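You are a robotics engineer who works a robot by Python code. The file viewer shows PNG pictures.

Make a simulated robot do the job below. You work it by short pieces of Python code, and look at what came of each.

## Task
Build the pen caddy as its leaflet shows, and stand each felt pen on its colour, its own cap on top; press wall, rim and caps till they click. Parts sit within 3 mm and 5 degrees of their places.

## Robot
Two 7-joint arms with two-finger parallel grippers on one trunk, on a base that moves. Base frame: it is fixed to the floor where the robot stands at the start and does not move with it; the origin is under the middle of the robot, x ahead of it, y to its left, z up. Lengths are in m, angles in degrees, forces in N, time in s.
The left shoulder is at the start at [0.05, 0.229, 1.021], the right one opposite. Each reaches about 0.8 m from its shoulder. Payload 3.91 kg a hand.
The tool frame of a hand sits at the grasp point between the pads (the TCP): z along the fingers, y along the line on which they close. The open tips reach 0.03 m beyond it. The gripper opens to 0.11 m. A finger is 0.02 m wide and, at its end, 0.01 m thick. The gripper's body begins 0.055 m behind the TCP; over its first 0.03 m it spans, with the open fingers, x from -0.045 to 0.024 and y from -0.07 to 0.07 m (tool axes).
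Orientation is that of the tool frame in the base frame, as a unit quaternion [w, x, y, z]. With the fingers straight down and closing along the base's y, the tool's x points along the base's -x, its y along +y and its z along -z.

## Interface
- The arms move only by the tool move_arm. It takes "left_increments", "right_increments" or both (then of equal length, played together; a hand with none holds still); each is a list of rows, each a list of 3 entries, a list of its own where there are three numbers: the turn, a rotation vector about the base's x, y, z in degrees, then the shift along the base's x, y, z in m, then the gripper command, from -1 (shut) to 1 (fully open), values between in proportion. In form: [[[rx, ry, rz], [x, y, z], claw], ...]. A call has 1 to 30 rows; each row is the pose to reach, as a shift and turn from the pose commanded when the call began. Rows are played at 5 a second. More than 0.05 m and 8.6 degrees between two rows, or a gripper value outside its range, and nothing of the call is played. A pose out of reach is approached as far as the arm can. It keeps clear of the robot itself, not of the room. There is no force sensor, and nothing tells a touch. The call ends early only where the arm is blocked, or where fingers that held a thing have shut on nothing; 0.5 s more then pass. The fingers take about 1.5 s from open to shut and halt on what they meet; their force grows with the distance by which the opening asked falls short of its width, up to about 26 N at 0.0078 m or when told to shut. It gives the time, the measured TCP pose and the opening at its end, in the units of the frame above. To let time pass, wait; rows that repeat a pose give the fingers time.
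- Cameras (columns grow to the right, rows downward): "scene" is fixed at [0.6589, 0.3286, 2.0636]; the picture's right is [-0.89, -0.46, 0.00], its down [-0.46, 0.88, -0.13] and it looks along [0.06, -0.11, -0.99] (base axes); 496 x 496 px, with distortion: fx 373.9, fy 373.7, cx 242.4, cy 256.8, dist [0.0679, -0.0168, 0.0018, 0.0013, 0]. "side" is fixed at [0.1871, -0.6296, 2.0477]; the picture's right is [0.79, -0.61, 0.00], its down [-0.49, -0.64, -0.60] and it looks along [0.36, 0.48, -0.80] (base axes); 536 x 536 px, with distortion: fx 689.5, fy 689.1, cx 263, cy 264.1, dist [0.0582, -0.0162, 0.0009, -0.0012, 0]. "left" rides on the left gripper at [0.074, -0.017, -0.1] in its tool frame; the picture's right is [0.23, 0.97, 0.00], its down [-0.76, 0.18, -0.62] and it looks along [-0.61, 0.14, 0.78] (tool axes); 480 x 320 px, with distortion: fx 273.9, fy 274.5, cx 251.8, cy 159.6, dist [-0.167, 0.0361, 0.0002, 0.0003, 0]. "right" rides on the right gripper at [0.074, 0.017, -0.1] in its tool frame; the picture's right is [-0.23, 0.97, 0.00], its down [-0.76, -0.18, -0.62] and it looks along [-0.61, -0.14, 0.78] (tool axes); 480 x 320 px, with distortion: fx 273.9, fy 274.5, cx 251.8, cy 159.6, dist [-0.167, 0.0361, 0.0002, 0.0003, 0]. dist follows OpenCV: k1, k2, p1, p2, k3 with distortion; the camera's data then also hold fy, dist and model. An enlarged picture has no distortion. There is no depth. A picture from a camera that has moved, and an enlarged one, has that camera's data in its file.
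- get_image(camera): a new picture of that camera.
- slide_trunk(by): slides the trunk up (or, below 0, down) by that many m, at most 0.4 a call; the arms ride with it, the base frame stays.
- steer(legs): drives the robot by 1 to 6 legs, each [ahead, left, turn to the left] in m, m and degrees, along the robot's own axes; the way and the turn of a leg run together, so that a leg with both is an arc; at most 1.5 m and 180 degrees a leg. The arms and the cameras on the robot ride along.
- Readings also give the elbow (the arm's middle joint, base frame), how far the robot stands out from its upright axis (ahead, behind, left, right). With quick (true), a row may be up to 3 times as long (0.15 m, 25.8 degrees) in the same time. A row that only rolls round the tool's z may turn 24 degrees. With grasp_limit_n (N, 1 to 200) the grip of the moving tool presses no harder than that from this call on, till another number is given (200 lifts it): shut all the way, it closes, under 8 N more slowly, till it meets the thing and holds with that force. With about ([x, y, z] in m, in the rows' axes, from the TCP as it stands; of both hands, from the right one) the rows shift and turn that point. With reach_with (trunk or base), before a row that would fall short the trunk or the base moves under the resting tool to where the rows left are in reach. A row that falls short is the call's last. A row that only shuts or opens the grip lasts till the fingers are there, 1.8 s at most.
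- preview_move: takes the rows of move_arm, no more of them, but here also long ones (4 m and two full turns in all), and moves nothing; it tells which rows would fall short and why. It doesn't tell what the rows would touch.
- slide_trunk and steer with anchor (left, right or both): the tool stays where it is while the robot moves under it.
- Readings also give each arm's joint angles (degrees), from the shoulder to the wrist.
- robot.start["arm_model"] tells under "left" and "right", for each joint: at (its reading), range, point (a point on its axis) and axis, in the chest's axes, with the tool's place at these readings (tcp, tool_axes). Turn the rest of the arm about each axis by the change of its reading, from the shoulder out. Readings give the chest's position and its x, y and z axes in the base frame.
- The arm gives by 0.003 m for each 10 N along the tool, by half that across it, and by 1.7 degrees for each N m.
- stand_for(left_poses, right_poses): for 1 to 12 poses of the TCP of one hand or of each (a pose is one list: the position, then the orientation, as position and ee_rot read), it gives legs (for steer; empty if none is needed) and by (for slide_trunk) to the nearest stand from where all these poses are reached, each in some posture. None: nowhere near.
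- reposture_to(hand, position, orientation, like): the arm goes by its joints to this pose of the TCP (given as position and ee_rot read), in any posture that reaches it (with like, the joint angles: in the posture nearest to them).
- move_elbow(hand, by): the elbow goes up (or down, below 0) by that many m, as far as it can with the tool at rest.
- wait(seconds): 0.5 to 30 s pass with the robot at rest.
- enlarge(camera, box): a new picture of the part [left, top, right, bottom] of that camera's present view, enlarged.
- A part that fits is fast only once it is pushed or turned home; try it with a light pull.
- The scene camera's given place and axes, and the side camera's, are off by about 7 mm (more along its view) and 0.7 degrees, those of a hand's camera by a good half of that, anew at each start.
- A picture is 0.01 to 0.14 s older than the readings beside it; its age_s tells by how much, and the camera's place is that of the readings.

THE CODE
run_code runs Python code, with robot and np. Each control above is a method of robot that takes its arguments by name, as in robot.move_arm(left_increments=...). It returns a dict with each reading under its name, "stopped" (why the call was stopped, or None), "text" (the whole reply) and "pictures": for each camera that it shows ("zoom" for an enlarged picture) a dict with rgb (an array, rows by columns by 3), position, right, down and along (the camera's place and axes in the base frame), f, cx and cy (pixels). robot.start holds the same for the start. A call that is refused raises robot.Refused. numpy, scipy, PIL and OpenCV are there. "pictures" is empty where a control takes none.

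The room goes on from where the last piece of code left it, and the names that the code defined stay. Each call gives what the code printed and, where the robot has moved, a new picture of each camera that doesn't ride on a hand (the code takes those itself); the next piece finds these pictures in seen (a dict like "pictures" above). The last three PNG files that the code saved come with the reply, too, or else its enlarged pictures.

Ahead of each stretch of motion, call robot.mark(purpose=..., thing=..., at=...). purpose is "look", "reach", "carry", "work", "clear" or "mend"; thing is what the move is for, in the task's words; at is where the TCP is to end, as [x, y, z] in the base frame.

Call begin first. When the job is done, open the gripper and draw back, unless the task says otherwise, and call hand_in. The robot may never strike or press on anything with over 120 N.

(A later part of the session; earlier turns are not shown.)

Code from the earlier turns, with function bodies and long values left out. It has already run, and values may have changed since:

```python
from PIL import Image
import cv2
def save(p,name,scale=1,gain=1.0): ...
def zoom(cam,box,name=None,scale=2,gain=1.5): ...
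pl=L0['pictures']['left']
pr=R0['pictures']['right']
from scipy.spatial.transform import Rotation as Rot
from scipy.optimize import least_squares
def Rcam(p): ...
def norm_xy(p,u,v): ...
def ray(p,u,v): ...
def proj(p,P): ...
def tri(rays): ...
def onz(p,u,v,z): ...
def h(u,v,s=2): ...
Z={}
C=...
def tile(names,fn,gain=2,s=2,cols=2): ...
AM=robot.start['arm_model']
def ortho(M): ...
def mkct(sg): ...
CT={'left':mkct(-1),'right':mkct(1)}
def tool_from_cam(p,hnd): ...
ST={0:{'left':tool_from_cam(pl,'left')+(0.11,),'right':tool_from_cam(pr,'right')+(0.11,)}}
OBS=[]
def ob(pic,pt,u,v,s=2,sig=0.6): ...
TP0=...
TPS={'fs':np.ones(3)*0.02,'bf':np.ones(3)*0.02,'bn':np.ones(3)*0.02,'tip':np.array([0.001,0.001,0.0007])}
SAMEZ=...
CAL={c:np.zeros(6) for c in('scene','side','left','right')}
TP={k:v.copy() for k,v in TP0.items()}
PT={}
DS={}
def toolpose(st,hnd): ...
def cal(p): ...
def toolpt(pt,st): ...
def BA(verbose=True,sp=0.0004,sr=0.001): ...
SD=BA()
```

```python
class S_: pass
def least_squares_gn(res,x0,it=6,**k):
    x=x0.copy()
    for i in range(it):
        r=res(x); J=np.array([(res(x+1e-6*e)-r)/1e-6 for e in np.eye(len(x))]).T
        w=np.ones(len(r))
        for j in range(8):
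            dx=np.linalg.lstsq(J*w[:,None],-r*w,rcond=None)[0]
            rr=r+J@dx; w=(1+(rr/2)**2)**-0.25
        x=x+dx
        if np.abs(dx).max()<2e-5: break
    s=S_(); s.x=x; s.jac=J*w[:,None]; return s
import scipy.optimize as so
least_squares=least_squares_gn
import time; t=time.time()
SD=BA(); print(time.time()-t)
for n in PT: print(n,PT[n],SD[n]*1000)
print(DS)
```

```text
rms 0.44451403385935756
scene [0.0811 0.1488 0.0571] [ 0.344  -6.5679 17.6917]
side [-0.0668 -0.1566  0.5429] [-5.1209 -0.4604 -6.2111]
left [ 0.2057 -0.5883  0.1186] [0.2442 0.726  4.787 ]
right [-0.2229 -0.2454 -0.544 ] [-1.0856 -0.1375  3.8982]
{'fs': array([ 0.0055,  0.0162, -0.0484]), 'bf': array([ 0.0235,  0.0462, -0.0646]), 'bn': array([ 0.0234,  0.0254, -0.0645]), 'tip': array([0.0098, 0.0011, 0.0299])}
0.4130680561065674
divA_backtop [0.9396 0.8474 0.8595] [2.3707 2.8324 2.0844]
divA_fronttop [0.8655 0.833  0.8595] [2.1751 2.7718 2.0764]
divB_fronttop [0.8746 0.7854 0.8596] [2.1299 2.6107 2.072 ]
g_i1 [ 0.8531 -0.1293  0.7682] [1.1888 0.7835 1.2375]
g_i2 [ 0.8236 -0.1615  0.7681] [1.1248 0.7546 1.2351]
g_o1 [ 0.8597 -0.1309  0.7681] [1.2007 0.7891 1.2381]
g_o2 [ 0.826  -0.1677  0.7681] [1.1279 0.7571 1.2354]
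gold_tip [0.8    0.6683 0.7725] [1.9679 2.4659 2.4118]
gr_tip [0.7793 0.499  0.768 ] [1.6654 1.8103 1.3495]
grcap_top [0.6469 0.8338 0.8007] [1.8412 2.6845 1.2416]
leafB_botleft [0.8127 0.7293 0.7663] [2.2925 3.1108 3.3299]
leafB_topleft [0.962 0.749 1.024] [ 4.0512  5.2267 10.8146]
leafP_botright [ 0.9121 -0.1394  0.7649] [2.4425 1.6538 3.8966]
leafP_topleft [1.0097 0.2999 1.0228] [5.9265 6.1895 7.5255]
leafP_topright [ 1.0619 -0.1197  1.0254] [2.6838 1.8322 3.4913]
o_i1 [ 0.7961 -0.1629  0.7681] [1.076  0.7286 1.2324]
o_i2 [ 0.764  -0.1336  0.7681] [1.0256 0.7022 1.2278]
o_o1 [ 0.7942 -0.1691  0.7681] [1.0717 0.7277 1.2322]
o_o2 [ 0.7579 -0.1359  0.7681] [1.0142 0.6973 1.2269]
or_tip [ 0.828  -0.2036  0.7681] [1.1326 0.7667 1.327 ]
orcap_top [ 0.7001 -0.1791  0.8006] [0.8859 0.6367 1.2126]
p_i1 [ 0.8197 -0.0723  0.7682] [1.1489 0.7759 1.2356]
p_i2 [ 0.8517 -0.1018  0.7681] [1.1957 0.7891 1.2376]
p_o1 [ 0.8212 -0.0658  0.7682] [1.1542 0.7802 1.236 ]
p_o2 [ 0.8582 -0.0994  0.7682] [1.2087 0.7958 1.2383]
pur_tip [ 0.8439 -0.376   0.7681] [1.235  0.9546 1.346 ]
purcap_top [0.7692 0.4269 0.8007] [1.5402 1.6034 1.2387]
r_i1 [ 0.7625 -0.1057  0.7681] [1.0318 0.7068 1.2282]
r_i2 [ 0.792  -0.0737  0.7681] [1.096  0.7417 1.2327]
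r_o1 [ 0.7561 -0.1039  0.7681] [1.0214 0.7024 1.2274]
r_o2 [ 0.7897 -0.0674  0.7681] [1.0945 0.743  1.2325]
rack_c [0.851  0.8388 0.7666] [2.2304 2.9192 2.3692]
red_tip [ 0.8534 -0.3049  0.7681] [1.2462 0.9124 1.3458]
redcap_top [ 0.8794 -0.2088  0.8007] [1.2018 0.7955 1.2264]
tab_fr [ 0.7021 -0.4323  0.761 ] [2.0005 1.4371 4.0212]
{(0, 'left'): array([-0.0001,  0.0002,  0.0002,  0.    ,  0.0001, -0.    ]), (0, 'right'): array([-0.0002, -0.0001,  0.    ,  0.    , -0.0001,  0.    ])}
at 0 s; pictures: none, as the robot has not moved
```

```python
def T(*a):
    P,e=tri([ray(cal(Z[n]),*h(u,v)) for n,u,v in a]); return P
def TE(*a):
    P,e=tri([ray(cal(Z[n]),*h(u,v)) for n,u,v in a]); return P,np.round(np.array(e)*1000,1)
def O(n,u,v,z): return onz(cal(Z[n]),*h(u,v),z)
def basefit():
    P=np.array([PT[c+'_'+a] for c in 'gorp' for a in('o1','o2','i1','i2')]); c=P.mean(0)
    ang=[]
    for i,col in enumerate('gorp'):
        m=P[4*i:4*i+4].mean(0)-c; ang.append((np.degrees(np.arctan2(m[1],m[0]))+45+90*i+180)%360-180)
    return c,np.mean(ang),ang,np.linalg.norm(P-c,axis=1)
print(basefit())
print('sector tips',TE(('sc_base',408,556),('si_base2',378,357)),TE(('sc_base',426,559),('si_base2',359,374)),TE(('sc_base',419,574),('si_base2',339,357)),TE(('sc_base',402,568),('si_base2',358,343)))
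print('sector outer',TE(('sc_base',459,446),('si_base2',515,485)),TE(('sc_base',475,455),('si_base2',498,499)),TE(('sc_base',366,684),('si_base2',205,233)),TE(('sc_base',351,676),('si_base2',222,219)))
print('or pen end',O('sc_base',928,290,0.768),'shoulder',O('sc_base',586,294,0.768),'label',O('sc_base',673,292,0.768),O('sc_base',842,290,0.768),'w',O('sc_base',760,262,0.768),O('sc_base',760,321,0.768))
print('pen ends',O('si_pens',333,584,0.768),O('si_pens',561,750,0.768),O('si_pens',687,945,0.768),O('si_L',587,748,0.768))
print('table corners',O('sc',655,228,0.76),O('sc',421,149,0.76),O('sc',135,850,0.76),O('sc',398,953,0.76))
# map
res_=0.0015; xs=np.arange(1.25,-0.25,-res_); ys=np.arange(1.3,-0.8,-res_)
X,Y=np.meshgrid(xs,ys,indexing='ij'); P=np.stack([X.ravel(),Y.ravel(),np.full(X.size,0.76)],1)
uv=proj(cal(Z['sc']),P).reshape(*X.shape,2).astype(np.float32)
M=np.clip(cv2.remap(Z['sc']['rgb'],uv[...,0],uv[...,1],cv2.INTER_CUBIC)*2.0,0,255).astype(np.uint8)
for x in np.arange(-0.2,1.25,0.1):
    i=int((1.25-x)/res_); cv2.line(M,(0,i),(M.shape[1],i),(255,255,0),1); cv2.putText(M,'%.1f'%x,(0,i),0,0.5,(255,255,255))
for y in np.arange(-0.7,1.3,0.1):
    j=int((1.3-y)/res_); cv2.line(M,(j,0),(j,M.shape[0]),(255,255,0),1); cv2.putText(M,'%.1f'%y,(j,12),0,0.5,(255,255,255))
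Image.fromarray(M).save('a.png')
Z['si_drawer']=zoom('side',[0,90,270,360],'b.png',gain=2)
Z['sc_drawer']=zoom('scene',[180,230,446,496],'c.png',gain=3)
```

```text
(array([ 0.8078, -0.1176,  0.7681]), np.float64(2.6938184547801782), [np.float64(2.705992881282924), np.float64(2.7625563620991898), np.float64(2.6706354218562183), np.float64(2.6360891538823807)], array([0.0535, 0.0533, 0.0468, 0.0466, 0.0533, 0.0532, 0.0468, 0.0466, 0.0536, 0.0533, 0.0469, 0.0466, 0.0534, 0.0535, 0.0468, 0.0466]))
sector tips (array([ 0.8107, -0.1192,  0.777 ]), array([0.2, 0.2])) (array([ 0.8053, -0.1203,  0.7781]), array([0., 0.])) (array([ 0.805 , -0.1154,  0.778 ]), array([0.1, 0.1])) (array([ 0.8102, -0.1149,  0.7771]), array([0.2, 0.2]))
sector outer (array([ 0.8119, -0.155 ,  0.7782]), array([0.4, 0.4])) (array([ 0.807 , -0.155 ,  0.7781]), array([0.2, 0.2])) (array([ 0.8041, -0.0796,  0.7762]), array([0.2, 0.2])) (array([ 0.8087, -0.0794,  0.7765]), array([0.1, 0.1]))
or pen end [ 0.7123 -0.2656  0.768 ] shoulder [ 0.8013 -0.2179  0.768 ] label [ 0.7788 -0.2303  0.768 ] [ 0.7348 -0.2539  0.768 ] w [ 0.7601 -0.2505  0.768 ] [ 0.752  -0.2341  0.768 ]
pen ends [ 0.7137 -0.2653  0.768 ] [ 0.7292 -0.3406  0.768 ] [ 0.7166 -0.4015  0.768 ] [0.651  0.4832 0.768 ]
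table corners [ 0.7049 -0.4334  0.76  ] [ 1.1511 -0.3734  0.76  ] [0.9862 0.9096 0.76  ] [0.5387 0.8542 0.76  ]
at 0 s; pictures: a.png, b.png, c.png
```

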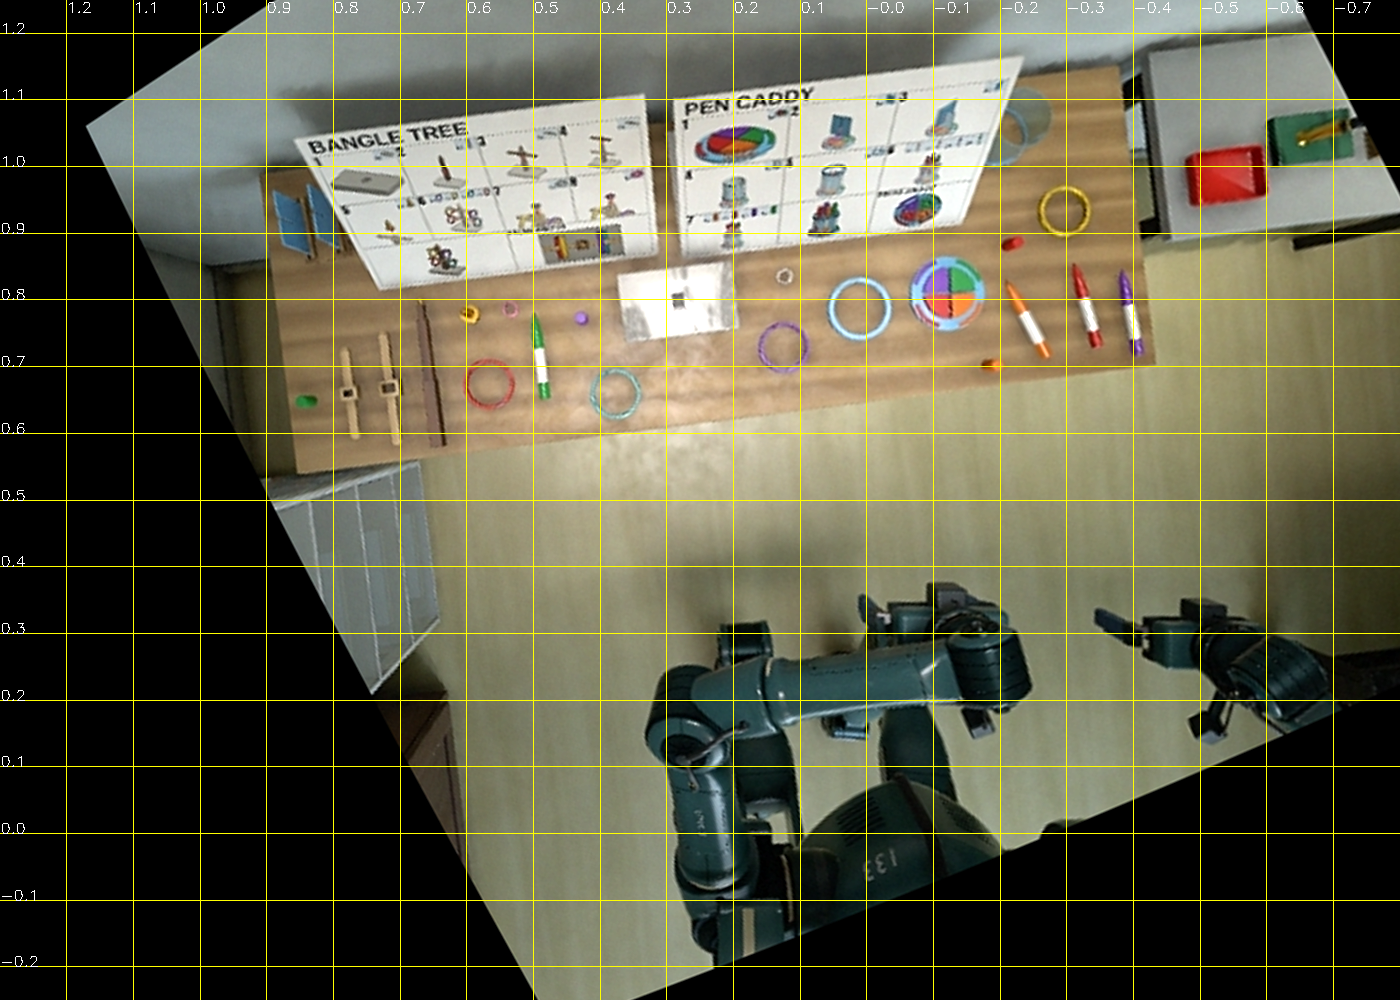

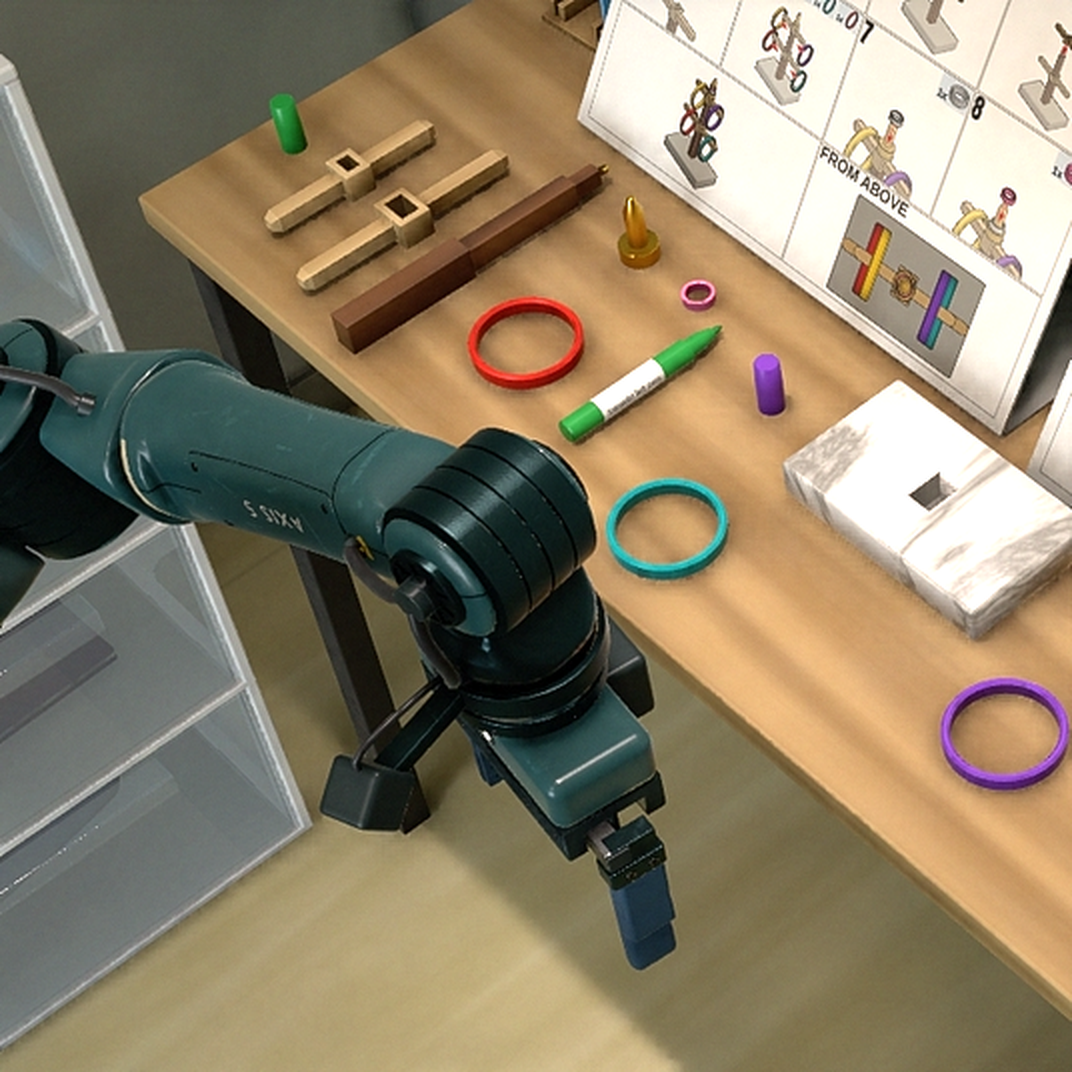

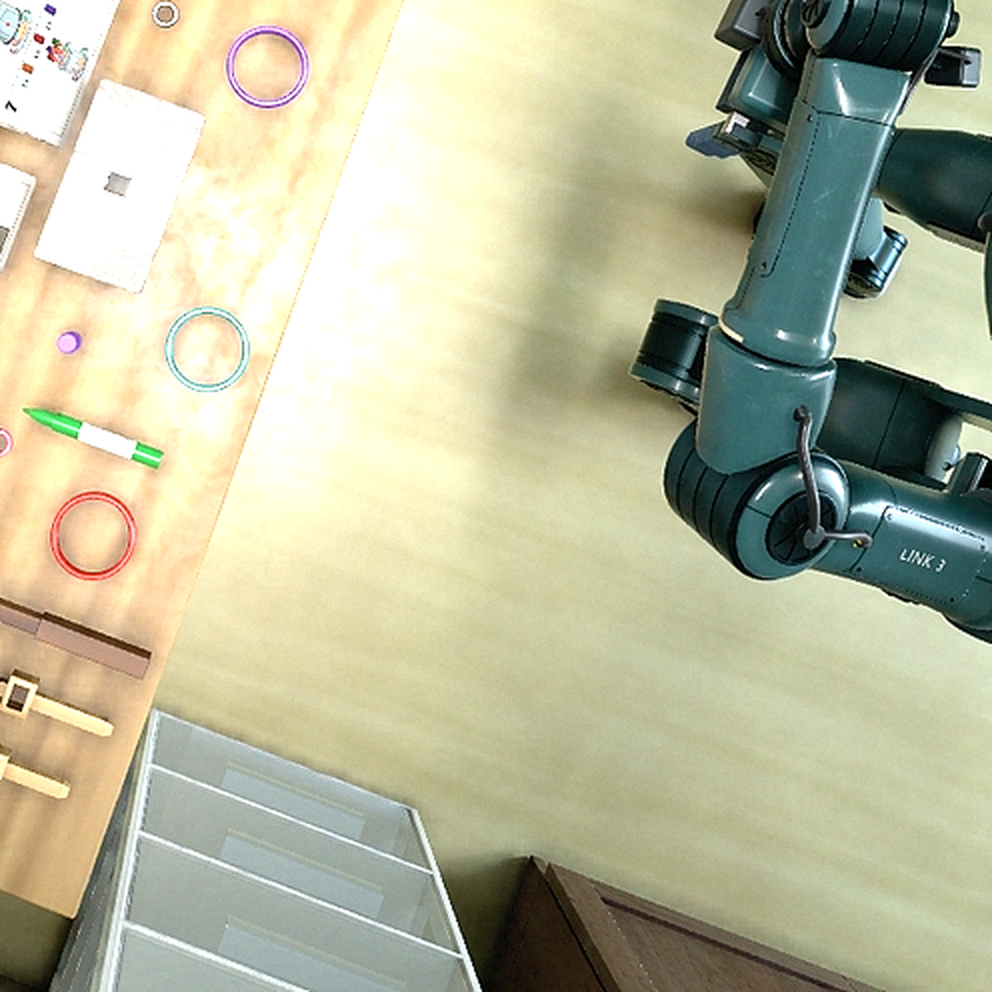

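```python
print('drawer',O('sc_drawer',157,712,0),O('si_drawer',311,825,0),O('sc_drawer',415,808,0),'cab',O('sc_drawer',532,857,0),O('sc_drawer',880,990,0))
c=O('sc_drawer',157,712,0); print('drawer top',tri([(c,np.array([0,0,1.])),ray(cal(Z['si_drawer']),*h(12,68))]))
print('wheel',O('sc_drawer',657,300,0.08),O('sc_drawer',630,372,0.08),'leg',O('si_drawer',408,833,0))
def circ(pts):
    pts=np.array(pts); A=np.c_[2*pts[:,:2],np.ones(len(pts))]; s=np.linalg.lstsq(A,(pts[:,:2]**2).sum(1),rcond=None)[0]
    r=np.sqrt(s[2]+s[0]**2+s[1]**2); return s[:2],r,np.abs(np.linalg.norm(pts[:,:2]-s[:2],axis=1)-r).max()
for z in (0.77,0.772,0.774):
  print('rim',z,circ([O('si_base',u,v,z) for u,v in[(290,134),(490,297),(290,465),(90,297)]]),circ([O('si_base',u,v,z) for u,v in[(290,161),(457,297),(290,437),(122,297)]]),circ([O('sc_R',u,v,z) for u,v in[(437,839),(524,920),(349,920)]]))
print('rim bottom',circ([O('si_base',u,v,0.76) for u,v in[(290,491),(489,322),(90,322)]]))
print('wall foot',circ([O('si_wall',u,v,0.76) for u,v in[(406,535),(470,655),(625,711),(760,660),(800,595)]]))
print('wall foot top',circ([O('si_wall',u,v,0.766) for u,v in[(411,515),(585,379),(625,699),(802,560)]]))
for z in (0.85,0.855,0.86,0.865):
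  print('wall top',z,circ([O('si_wall',u,v,z) for u,v in[(497,280),(668,156),(884,335),(715,464)]]),circ([O('sc_R',u,v,z) for u,v in[(97,285),(170,229),(257,310),(200,378)]]))
print('divA',O('sc_rack',508,661,0.8595),O('sc_rack',243,578,0.8595),'divB',O('sc_rack',568,481,0.8595),O('sc_rack',303,399,0.8595))
print('divA thickness',O('sc_rack',450,637,0.8595),O('sc_rack',447,645,0.8595))
print('A front bottom',TE(('sc_rack',617,560),('si_rack',384,710)))
print('rail',TE(('sc_rack',655,530),('si_rack',384,733)))
print('rack corners',O('sc_rack',658,602,0.766),O('sc_rack',734,362,0.766))
Z['si_leafB']=zoom('side',[140,0,230,90],'a.png')
```

```text
Traceback (most recent call last):
  File "code15", line 2, in <module>
    print('drawer',O('sc_drawer',157,712,0),O('si_drawer',311,825,0),O('sc_drawer',415,808,0),'cab',O('sc_drawer',532,857,0),O('sc_drawer',880,990,0))
                   ~^^^^^^^^^^^^^^^^^^^^^^^
  File "code14", line 6, in O
    def O(n,u,v,z): return onz(cal(Z[n]),*h(u,v),z)
                               ~~~^^^^^^
  File "code12", line 53, in cal
    c=p['cam']; d=CAL[c]
      ~^^^^^^^
KeyError: 'cam'
at 0 s; pictures: none, as the robot has not moved
```

```python
CUR=[0]
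def zoom(cam,box,name=None,scale=2,gain=1.5):
    p=robot.enlarge(camera=cam,box=[int(round(b)) for b in box])['pictures']['zoom']; p['cam']=cam; p['st']=CUR[0]
    if name: save(p,name,scale,gain)
    return p
Z['sc_drawer'].update(cam='scene',st=0); Z['si_drawer'].update(cam='side',st=0)
print('drawer',O('sc_drawer',157,712,0),O('si_drawer',311,825,0),O('sc_drawer',415,808,0),'cab',O('sc_drawer',532,857,0),O('sc_drawer',880,990,0))
c=O('sc_drawer',157,712,0); print('drawer top',tri([(c,np.array([0,0,1.])),ray(cal(Z['si_drawer']),*h(12,68))]))
print('wheel',O('sc_drawer',657,300,0.08),O('sc_drawer',630,372,0.08),'leg',O('si_drawer',408,833,0))
def circ(pts):
    pts=np.array(pts); A=np.c_[2*pts[:,:2],np.ones(len(pts))]; s=np.linalg.lstsq(A,(pts[:,:2]**2).sum(1),rcond=None)[0]
    r=np.sqrt(s[2]+s[0]**2+s[1]**2); return s[:2],round(float(r),4),round(float(np.abs(np.linalg.norm(pts[:,:2]-s[:2],axis=1)-r).max()),4)
for z in (0.77,0.772,0.774):
  print('rim',z,circ([O('si_base',u,v,z) for u,v in[(290,134),(490,297),(290,465),(90,297)]]),circ([O('si_base',u,v,z) for u,v in[(290,161),(457,297),(290,437),(122,297)]]),circ([O('sc_R',u,v,z) for u,v in[(437,839),(524,920),(349,920)]]))
print('rim bottom',circ([O('si_base',u,v,0.76) for u,v in[(290,491),(489,322),(90,322)]]))
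print('wall foot',circ([O('si_wall',u,v,0.76) for u,v in[(406,535),(470,655),(625,711),(760,660),(800,595)]]))
print('wall foot top',circ([O('si_wall',u,v,0.766) for u,v in[(411,515),(585,379),(625,699),(802,560)]]))
for z in (0.85,0.855,0.86,0.865):
  print('wall top',z,circ([O('si_wall',u,v,z) for u,v in[(497,280),(668,156),(884,335),(715,464)]]),circ([O('sc_R',u,v,z) for u,v in[(97,285),(170,229),(257,310),(200,378)]]))
print('divA',O('sc_rack',508,661,0.8595),O('sc_rack',243,578,0.8595),'divB',O('sc_rack',568,481,0.8595),O('sc_rack',303,399,0.8595))
print('divA thickness',O('sc_rack',450,637,0.8595),O('sc_rack',447,645,0.8595))
print('A front bottom',TE(('sc_rack',617,560),('si_rack',384,710)))
print('rail',TE(('sc_rack',655,530),('si_rack',384,733)))
print('rack corners',O('sc_rack',658,602,0.766),O('sc_rack',734,362,0.766))
Z['si_leafB']=zoom('side',[140,0,230,90],'a.png')
```

```text
drawer [0.4901 0.8812 0.    ] [0.4961 0.8819 0.    ] [0.1177 0.8302 0.    ] cab [-0.0523  0.8136  0.    ] [-0.5435  0.7505  0.    ]
drawer top (array([0.4929, 0.8807, 0.878 ]), [np.float64(0.002831045637601661), np.float64(0.0028310456376016073)])
wheel [0.1379 0.0639 0.08  ] [0.1292 0.1693 0.08  ] leg [0.561  0.8201 0.    ]
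rim 0.77 (array([0.7855, 0.0149]), 0.0462, 0.0001) (array([0.7853, 0.0149]), 0.0386, 0.0) (array([0.7852, 0.0136]), 0.0462, 0.0)
rim 0.772 (array([0.7846, 0.0139]), 0.0462, 0.0001) (array([0.7844, 0.0139]), 0.0386, 0.0) (array([0.785 , 0.0141]), 0.0461, 0.0)
rim 0.774 (array([0.7836, 0.0129]), 0.0461, 0.0001) (array([0.7835, 0.0129]), 0.0385, 0.0) (array([0.7848, 0.0146]), 0.046, 0.0)
rim bottom (array([0.7854, 0.0143]), 0.0463, 0.0)
wall foot (array([ 1.0434, -0.1911]), 0.045, 0.0008)
wall foot top (array([ 1.0426, -0.1918]), 0.0445, 0.0001)
wall top 0.85 (array([ 1.0462, -0.1895]), 0.0421, 0.0001) (array([ 1.044, -0.194]), 0.0416, 0.0002)
wall top 0.855 (array([ 1.0426, -0.1914]), 0.0419, 0.0001) (array([ 1.0424, -0.1919]), 0.0414, 0.0001)
wall top 0.86 (array([ 1.039 , -0.1932]), 0.0418, 0.0001) (array([ 1.0408, -0.1897]), 0.0412, 0.0001)
wall top 0.865 (array([ 1.0354, -0.195 ]), 0.0416, 0.0001) (array([ 1.0392, -0.1876]), 0.041, 0.0001)
divA [0.8656 0.833  0.8595] [0.9398 0.8473 0.8595] divB [0.8745 0.7853 0.8595] [0.949  0.7998 0.8595]
divA thickness [0.8825 0.8348 0.8595] [0.8822 0.837  0.8595]
A front bottom (array([0.8651, 0.8294, 0.7791]), array([0.3, 0.3]))
rail (array([0.858 , 0.8151, 0.785 ]), array([0.9, 0.9]))
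rack corners [0.851  0.8391 0.766 ] [0.8647 0.7706 0.766 ]
at 0 s; pictures: a.png
```

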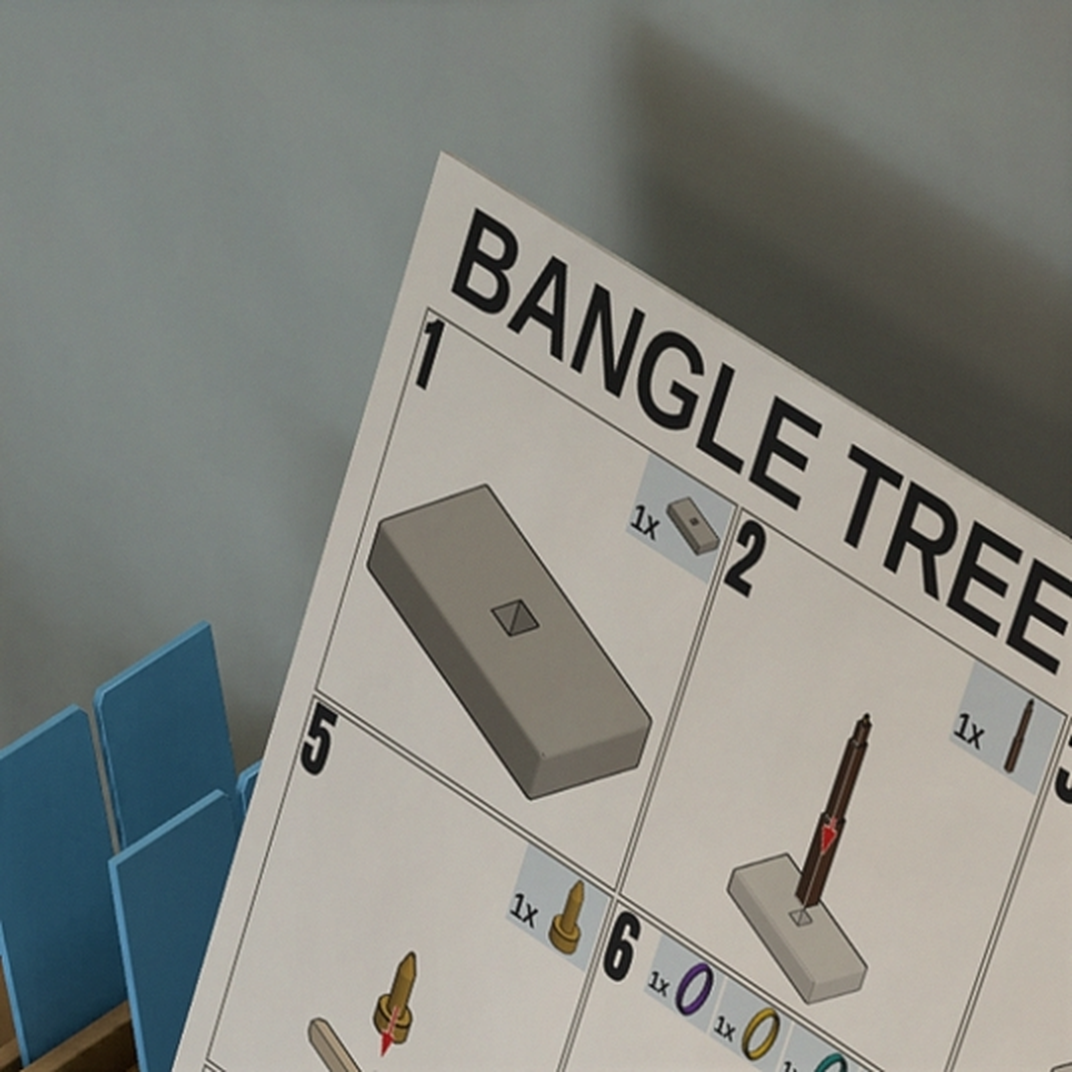

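```python
Z['si_body']=zoom('side',[0,356,180,536],'a.png',gain=3)
Z['sc_body']=zoom('scene',[326,230,496,400],'b.png',gain=3.5)
print(O('sc',888,600,1.1),O('sc',888,600,1.0),O('sc',888,600,1.2))
```

```text
[0.2268 0.0762 1.1   ] [0.1808 0.0504 1.    ] [0.2728 0.102  1.2   ]
at 0 s; pictures: a.png, b.png
```

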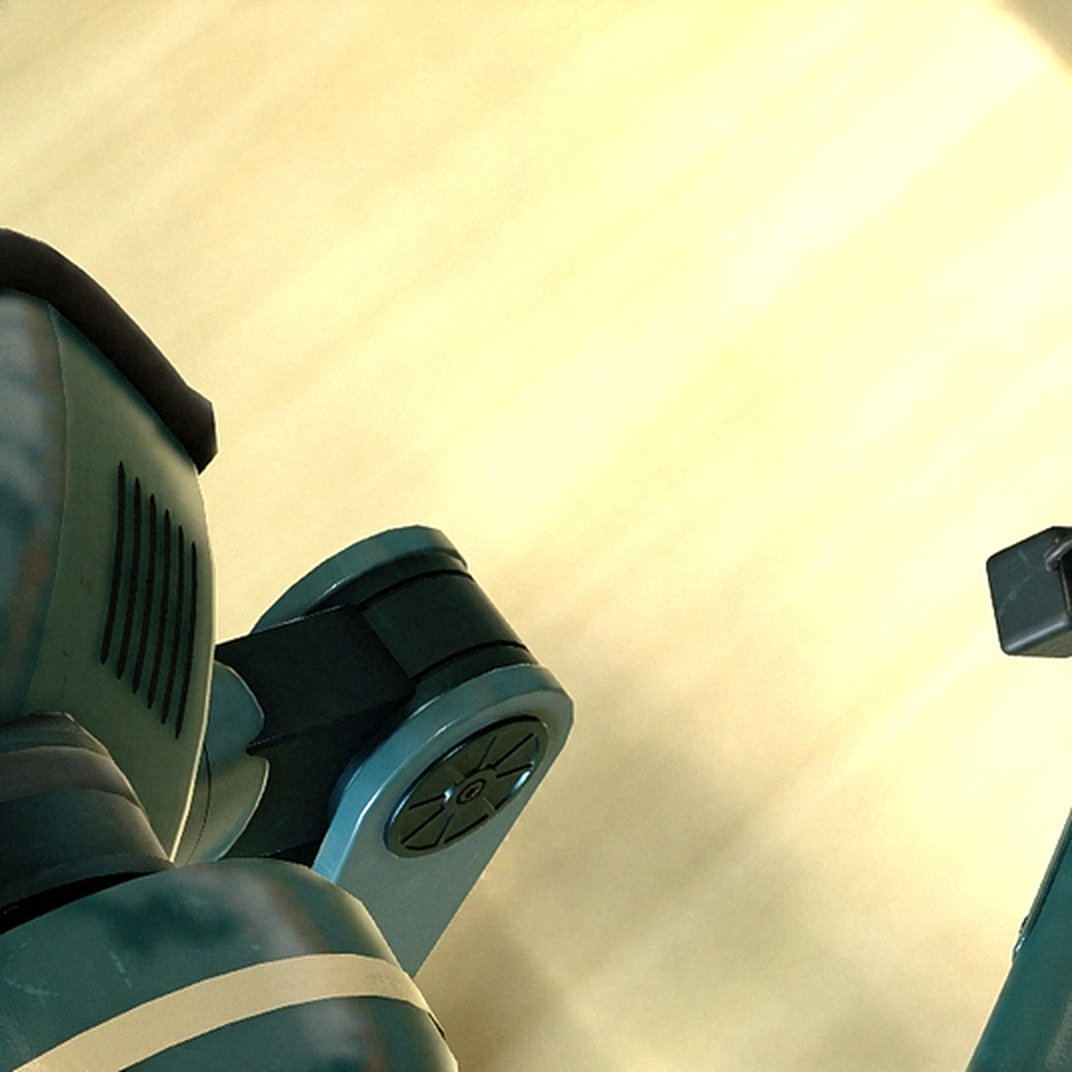

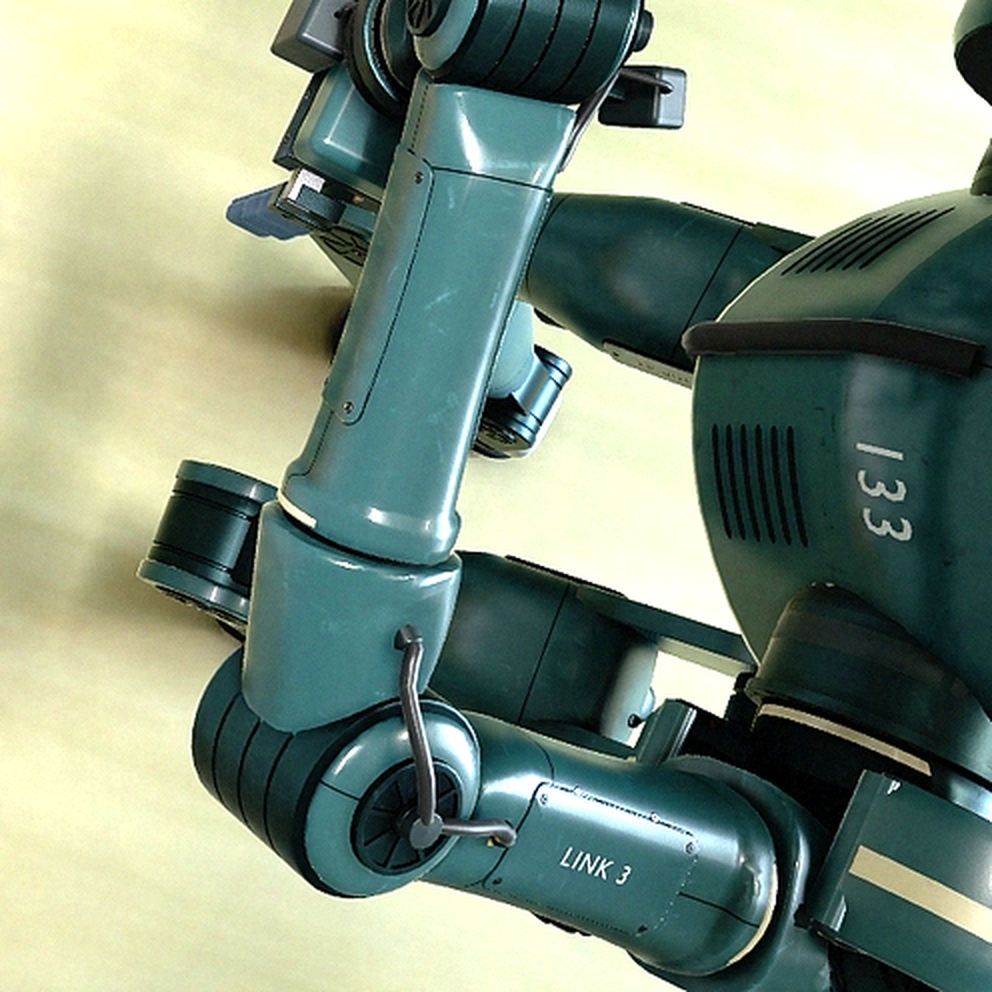

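```python
def mir(r): o,d=r; return o*[1,-1,1],d*[1,-1,1]
print('knee outer hub',tri([ray(cal(Z['si_body']),*h(472,790)),mir(ray(cal(Z['sc_body']),*h(197,606)))]))
P=tri([ray(cal(Z['si_body']),*h(472,790)),mir(ray(cal(Z['sc_body']),*h(197,606)))])[0]
print('knee front',O('sc_body',140,570,P[2]))
print('chest ridge',TE(('si_body',212,440),('sc_body',686,338)))
def Ry(psi,a,roll=0):
    psi,a=np.radians([psi,a])
    z=np.array([np.sin(a)*np.cos(psi),np.sin(a)*np.sin(psi),-np.cos(a)]); x=np.array([np.cos(a)*np.cos(psi),np.cos(a)*np.sin(psi),np.sin(a)])
    return np.array([x,np.cross(z,x),z]).T@Rot.from_euler('z',roll,degrees=True).as_matrix()
def quat(R): q=Rot.from_matrix(R).as_quat(); return [float(q[3]),float(q[0]),float(q[1]),float(q[2])]
def fromq(q): return Rot.from_quat([q[1],q[2],q[3],q[0]]).as_matrix()
def pose7(p,R): return [float(v) for v in p]+quat(R)
Lp=[pose7([0.8656,0.833,0.8595],Ry(11,45)),pose7([0.806,-0.08,0.8615],Ry(-87.3,45)),pose7([0.647,0.834,0.81],Ry(60,0)),pose7([0.752,0.495,0.791],Ry(7,0)),pose7([0.825,-0.135,0.93],Ry(-45,0))]
Rp=[pose7([0.77,-0.12,0.8615],Ry(2.7,45)),pose7([1.0425,-0.1917,0.85],Ry(7,0)),pose7([0.815,-0.382,0.791],Ry(11,0))]
print(robot.stand_for(left_poses=Lp,right_poses=Rp)['text'])
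print(robot.stand_for(left_poses=Lp)['text'])
print(robot.stand_for(right_poses=Rp)['text'])
```

```text
knee outer hub (array([ 0.2394, -0.1772,  0.8795]), [np.float64(0.08763511175995202), np.float64(0.087635111759952)])
knee front [0.3463 0.2291 0.8795]
chest ridge (array([0.1638, 0.0012, 0.9285]), array([0.3, 0.3]))
legs: None
by: None
legs: [[0.375, 0.15, 0.0], [0.0, 0.0, -30.0]]
by: 0.0
legs: [[0.45, -0.15, 0.0], [0.0, 0.0, 15.0]]
by: 0.0
at 0 s; pictures: scene, side
```

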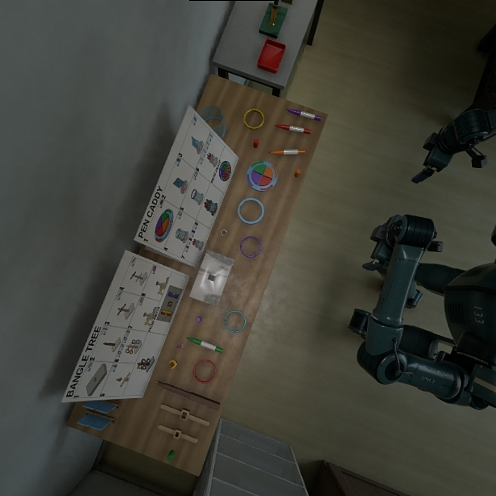

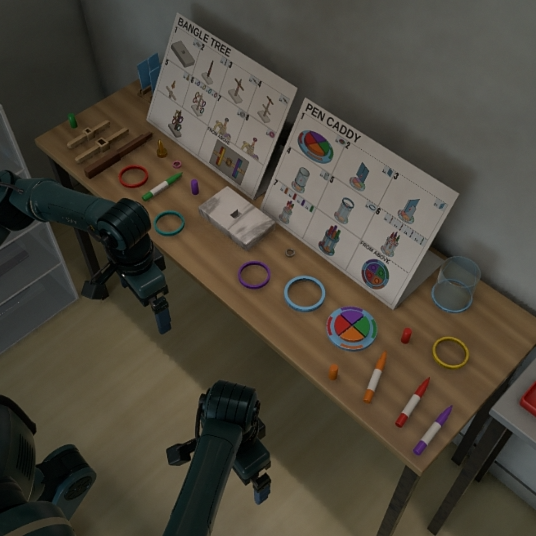

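```python
P,e=tri([ray(cal(Z['si_body']),*h(472,790)),mir(ray(cal(Z['sc_lf']),*h(432,822)))]); print(P,e)
print('knee front',O('sc_body',140,570,P[2]))
def fk(hnd,q):
    m=AM[hnd]; R=np.eye(3); t=np.zeros(3); pts=[]; axs=[]
    for i in range(7):
        a=np.array(m['axis'][i]); a/=np.linalg.norm(a); p=np.array(m['point'][i])
        pts.append(R@p+t); axs.append(R@a)
        Ri=cv2.Rodrigues(a*np.radians(q[i]-m['at'][i]))[0]
        t=t+R@(p-Ri@p); R=R@Ri
    return R@RT0[hnd],R@np.array(m['tcp'])+t,np.array(pts),np.array(axs)
RT0={k:ortho(np.array(AM[k]['tool_axes']).T) for k in AM}
LIM=np.array(AM['left']['range'])
def ik(hnd,p,R,stand,q0,it=60):
    Rb=Rot.from_euler('z',stand[2],degrees=True).as_matrix(); o=np.array([stand[0],stand[1],stand[3]])
    p=Rb.T@(np.array(p)-o); R=Rb.T@R; q=np.array(q0,float)
    mid=LIM.mean(1); half=(LIM[:,1]-LIM[:,0])/2
    for k in range(it):
        Rt,t,pts,axs=fk(hnd,q); e=np.r_[p-t,0.3*cv2.Rodrigues(R@Rt.T)[0].ravel()]
        J=np.vstack([np.cross(axs,t-pts).T,0.3*axs.T]); Jp=J.T@np.linalg.inv(J@J.T+1e-4*np.eye(6))
        g=-((q-mid)/half)**5*(0.15 if k<it-10 else 0)
        dq=Jp@e+(np.eye(7)-np.linalg.pinv(J)@J)@g; n=np.abs(dq).max()
        if n>0.3: dq*=0.3/n
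        q=np.clip(q+np.degrees(dq),LIM[:,0],LIM[:,1])
    return q,np.linalg.norm(e),Rb@pts[3]+o
for k in AM:
    P=np.array(AM[k]['point']); print(np.linalg.norm(P[3]-P[1]),np.linalg.norm(P[5]-P[3]),np.linalg.norm(P[5]-AM[k]['tcp']))
    print(fk(k,np.zeros(7)))
```

```text
[0.1708 0.0954 0.4025] [np.float64(0.00042023429114665216), np.float64(0.00042023429114681273)]
knee front [0.217  0.1916 0.4025]
0.3106824101876384 0.3006895076320423 0.1900000526315717
(array([[-1.    , -0.    , -0.0002],
       [-0.    ,  1.    ,  0.0002],
       [ 0.0002,  0.0002, -1.    ]]), array([ 0.0501,  0.2291, -0.8001]), array([[ 0.05  ,  0.1646,  0.    ],
       [ 0.05  ,  0.229 ,  0.    ],
       [ 0.05  ,  0.229 , -0.093 ],
       [ 0.07  ,  0.229 , -0.31  ],
       [ 0.05  ,  0.2291, -0.406 ],
       [ 0.0501,  0.2291, -0.6101],
       [ 0.0501,  0.2292, -0.6651]]), array([[ 0.    , -1.    ,  0.    ],
       [ 1.    ,  0.    ,  0.    ],
       [ 0.    , -0.    ,  1.    ],
       [ 0.    , -1.    , -0.0001],
       [ 0.0001, -0.0001,  1.    ],
       [ 0.0001, -1.    , -0.0002],
       [ 0.0002, -0.0002,  1.    ]]))
0.3106235824917355 0.30071210484448413 0.19
(array([[-1.    , -0.0001, -0.    ],
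       [-0.0001,  1.    ,  0.0001],
       [ 0.    ,  0.0001, -1.    ]]), array([ 0.0499, -0.229 , -0.8   ]), array([[ 0.05  , -0.1646,  0.    ],
       [ 0.05  , -0.229 ,  0.    ],
       [ 0.0499, -0.229 , -0.093 ],
       [ 0.07  , -0.2289, -0.31  ],
       [ 0.0499, -0.2289, -0.406 ],
       [ 0.0499, -0.229 , -0.61  ],
       [ 0.0499, -0.229 , -0.665 ]]), array([[ 0.    , -1.    ,  0.    ],
       [-1.    ,  0.    ,  0.    ],
       [-0.    ,  0.    , -1.    ],
       [ 0.    , -1.    , -0.    ],
       [-0.0001,  0.0001, -1.    ],
       [ 0.    , -1.    , -0.0001],
       [-0.    ,  0.0001, -1.    ]]))
at 0 s; pictures: none, as the robot has not moved
```

```python
Rx=lambda d:Rot.from_euler('x',d,degrees=True).as_matrix()
Rz=lambda d:Rot.from_euler('z',d,degrees=True).as_matrix()
poses={'left':[('divA',[0.8656,0.833,0.8595],Ry(11,45)),('div1',[0.806,-0.08,0.8615],Ry(-87.3,45)),('hand',[0.78,0.2,1.0],Rx(-90)@Ry(0,45)),
 ('gpen',[0.752,0.4956,0.791],Ry(7,0)),('gpenP',[0.81,-0.117,0.88],Ry(-50,90)),('gpenP+',[0.81,-0.117,0.99],Ry(-50,90)),('pcap',[0.76,0.427,0.80],Ry(0,45)),('gcap',[0.64,0.825,0.80],Ry(50,45)),('capP',[0.82,-0.125,0.93],Ry(-87,45)),('capP',[0.82,-0.125,0.93],Ry(-45,45))],
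 'right':[('hand',[0.80,0.095,1.0],Rx(-90)@Ry(0,0)),('div2',[0.788,-0.118,0.875],Ry(2.7,0)),('div2+',[0.788,-0.118,0.98],Ry(2.7,0)),('wall',[1.035,-0.197,0.84],Ry(35,40)),('wallP',[0.80,-0.123,0.85],Ry(35,40)),('wallP+',[0.80,-0.123,0.96],Ry(35,40)),
 ('rim',[0.785,0.014,0.791],Ry(10,0)),('ppen',[0.815,-0.382,0.791],Ry(11,0)),('open',[0.80,-0.218,0.791],Ry(28,0)),('penP',[0.80,-0.13,0.88],Ry(48,90)),('penP+',[0.80,-0.13,0.99],Ry(48,90)),('penP',[0.79,-0.15,0.88],Ry(93,90)),('penP+',[0.79,-0.15,0.99],Ry(93,90)),('penP',[0.77,-0.13,0.88],Ry(3,90)),('penP+',[0.77,-0.13,0.99],Ry(3,90))]}
for stand in [(0.385,0.2,5,1.021),(0.385,0.2,0,1.08)]:
  print(stand)
  for hnd in poses:
    for n,p,R in poses[hnd]:
        q,e,el=ik(hnd,p,R,stand,[50,50,-40,80,-80,60,0],100); print(hnd,n,np.round(q),round(e,4),el)
zoom('side',[420,170,470,220],'a.png');
```

```text
(0.385, 0.2, 5, 1.021)
left divA [ 47.  82. -45.  80. -98.  46.   3.] 0.0 [0.4406 0.7406 0.991 ]
left div1 [ 84. -18. -88.  63. -86.  47. -15.] 0.0 [0.7104 0.3413 0.9921]
left hand [  22.    3.  -32.  139. -157.   63.   94.] 0.0 [0.5467 0.4488 0.7402]
left gpen [ 84.  63. -90. 119. -95.  86.  57.] 0.0 [0.5462 0.7135 1.0038]
left gpenP [   3.  -23.  -44.   82. -164.   25.  -28.] 0.1767 [0.4536 0.3015 0.742 ]
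left gpenP+ [ 117.  -23. -116.   83. -164.   50.  134.] 0.112 [0.6786 0.3173 1.1381]
left pcap [  55.   63.  -76.  144. -157.   80.   77.] 0.0 [0.5237 0.7098 0.9329]
left gcap [  66.  116.  -93.  122. -145.   45.   83.] 0.0 [0.2839 0.7105 1.0667]
left capP [ 95. -23. -87.  45. -71.  51. -22.] 0.0822 [0.7023 0.3176 1.047 ]
left capP [ 101.  -23.  -92.   59. -112.   56.   52.] 0.1142 [0.6985 0.3173 1.0737]
right hand [ 136.  -23. -147.   89.  -59.  115.   58.] 0.0499 [0.6509 0.1251 1.2104]
right div2 [ 91.  78. -83. 118. -86.  97.  42.] 0.0 [ 0.5639 -0.3146  1.0252]
right div2+ [120.  73. -96. 111. -73. 108.  42.] 0.0 [ 0.5743 -0.3058  1.0726]
right wall [ 67.  60. -58.  64. -83.  61. -35.] 0.0 [ 0.635  -0.2703  0.9644]
right wallP [ 29. 109. -45. 129. -81.  29.  -6.] 0.0 [ 0.4512 -0.3233  1.103 ]
right wallP+ [ 47. 108. -37. 127. -69.  52.  -7.] 0.0 [ 0.4304 -0.3256  1.0904]
right rim [ 87.  58. -94. 121. -95.  85.  59.] 0.0 [ 0.6589 -0.2576  1.0086]
right ppen [ 52.  86. -56.  75. -92.  86. -18.] 0.0 [ 0.5203 -0.327   1.0048]
right open [ 53.  86. -59. 106. -94.  86.  -3.] 0.0 [ 0.5207 -0.3269  1.0047]
right penP [-21.  34.  39. 116. -60.  60. -65.] 0.0 [ 0.3944 -0.2133  0.7825]
right penP+ [  77.  113.  -87.  122.   14.   35. -108.] 0.0 [ 0.382  -0.3249  1.0441]
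right penP [   3.   74.  -11.   81.  -15.   93. -100.] 0.0 [ 0.5051 -0.3179  0.9349]
right penP+ [ -1.  80.   6.  87. -10.  92. -85.] 0.0 [ 0.5003 -0.3265  0.9683]
right penP [ -65.  147.  -37.  144. -164.  115.  172.] 0.4195 [ 0.7053 -0.1815  1.1151]
right penP+ [ 135.  139. -127.  144. -154.   37.   40.] 0.1123 [ 0.3249 -0.2522  0.8554]
(0.385, 0.2, 0, 1.08)
left divA [ 22.  91. -39.  81. -89.  29.   3.] 0.0 [0.453  0.7391 1.0771]
left div1 [ 76. -12. -89.  67. -96.  44. -11.] 0.0 [0.7255 0.3453 1.0084]
left hand [   2.   -2.  -24.  140. -154.   56.   75.] 0.0 [0.4664 0.4117 0.7714]
left gpen [  65.   70.  -81.  120. -105.   82.   58.] 0.0 [0.5502 0.7131 1.0296]
left gpenP [   4.  -23.  -39.   77. -164.   16.  -35.] 0.1352 [0.4682 0.2963 0.8011]
left gpenP+ [ 118.  -23. -129.   87. -164.   58.  148.] 0.1545 [0.6889 0.2934 1.197 ]
left pcap [  33.   66.  -68.  142. -164.   75.   79.] 0.0498 [0.5172 0.7058 0.9653]
left gcap [  86.  121. -118.  118. -157.   43.   84.] 0.0 [0.2911 0.7043 1.0797]
left capP [ 86. -22. -87.  52. -84.  47. -17.] 0.0 [0.7136 0.2929 1.0606]
left capP [  92.  -23.  -95.   63. -123.   56.   58.] 0.0518 [0.7125 0.2895 1.0874]
right hand [ 124.  -23. -147.   81.  -63.  115.   63.] 0.0555 [0.6779 0.1022 1.2225]
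right div2 [ 85.  70. -87. 114. -92.  89.  42.] 0.0 [ 0.5595 -0.3134  1.0704]
right div2+ [109.  68. -96. 112. -79.  99.  41.] 0.0 [ 0.5613 -0.3097  1.1218]
right wall [ 65.  49. -60.  54. -83.  57. -42.] 0.0 [ 0.6349 -0.2524  0.9986]
right wallP [ 23.  91. -41. 124. -99.  34.  -1.] 0.0 [ 0.4512 -0.3392  1.0803]
right wallP+ [ 37.  96. -34. 126. -83.  50.  -3.] 0.0 [ 0.4368 -0.3386  1.105 ]
right rim [  79.   49.  -95.  114. -103.   81.   57.] 0.0 [ 0.6495 -0.2491  1.0345]
right ppen [ 62.  75. -72.  68. -93.  79. -19.] 0.0 [ 0.5258 -0.3232  1.0387]
right open [ 61.  75. -74. 100. -99.  80.  -3.] 0.0 [ 0.524  -0.3235  1.0372]
right penP [-19.  39.  22. 107. -53.  53. -80.] 0.0 [ 0.3761 -0.2317  0.8522]
right penP+ [-17.  47.  31. 117. -56.  51. -59.] 0.0 [ 0.3932 -0.2628  0.8798]
right penP [  26.   65.  -36.   71.  -21.   96. -104.] 0.0 [ 0.5117 -0.3042  0.958 ]
right penP+ [ 27.  71. -25.  82. -17.  93. -89.] 0.0 [ 0.4999 -0.32    0.9929]
right penP [ -28.    2.   26.  135. -118.   28.  -44.] 0.0 [ 0.3049 -0.0505  0.7988]
right penP+ [ -51.  147.  -34.  144. -164.  115.  172.] 0.4223 [ 0.6429 -0.2071  1.2268]
at 0 s; pictures: a.png
```

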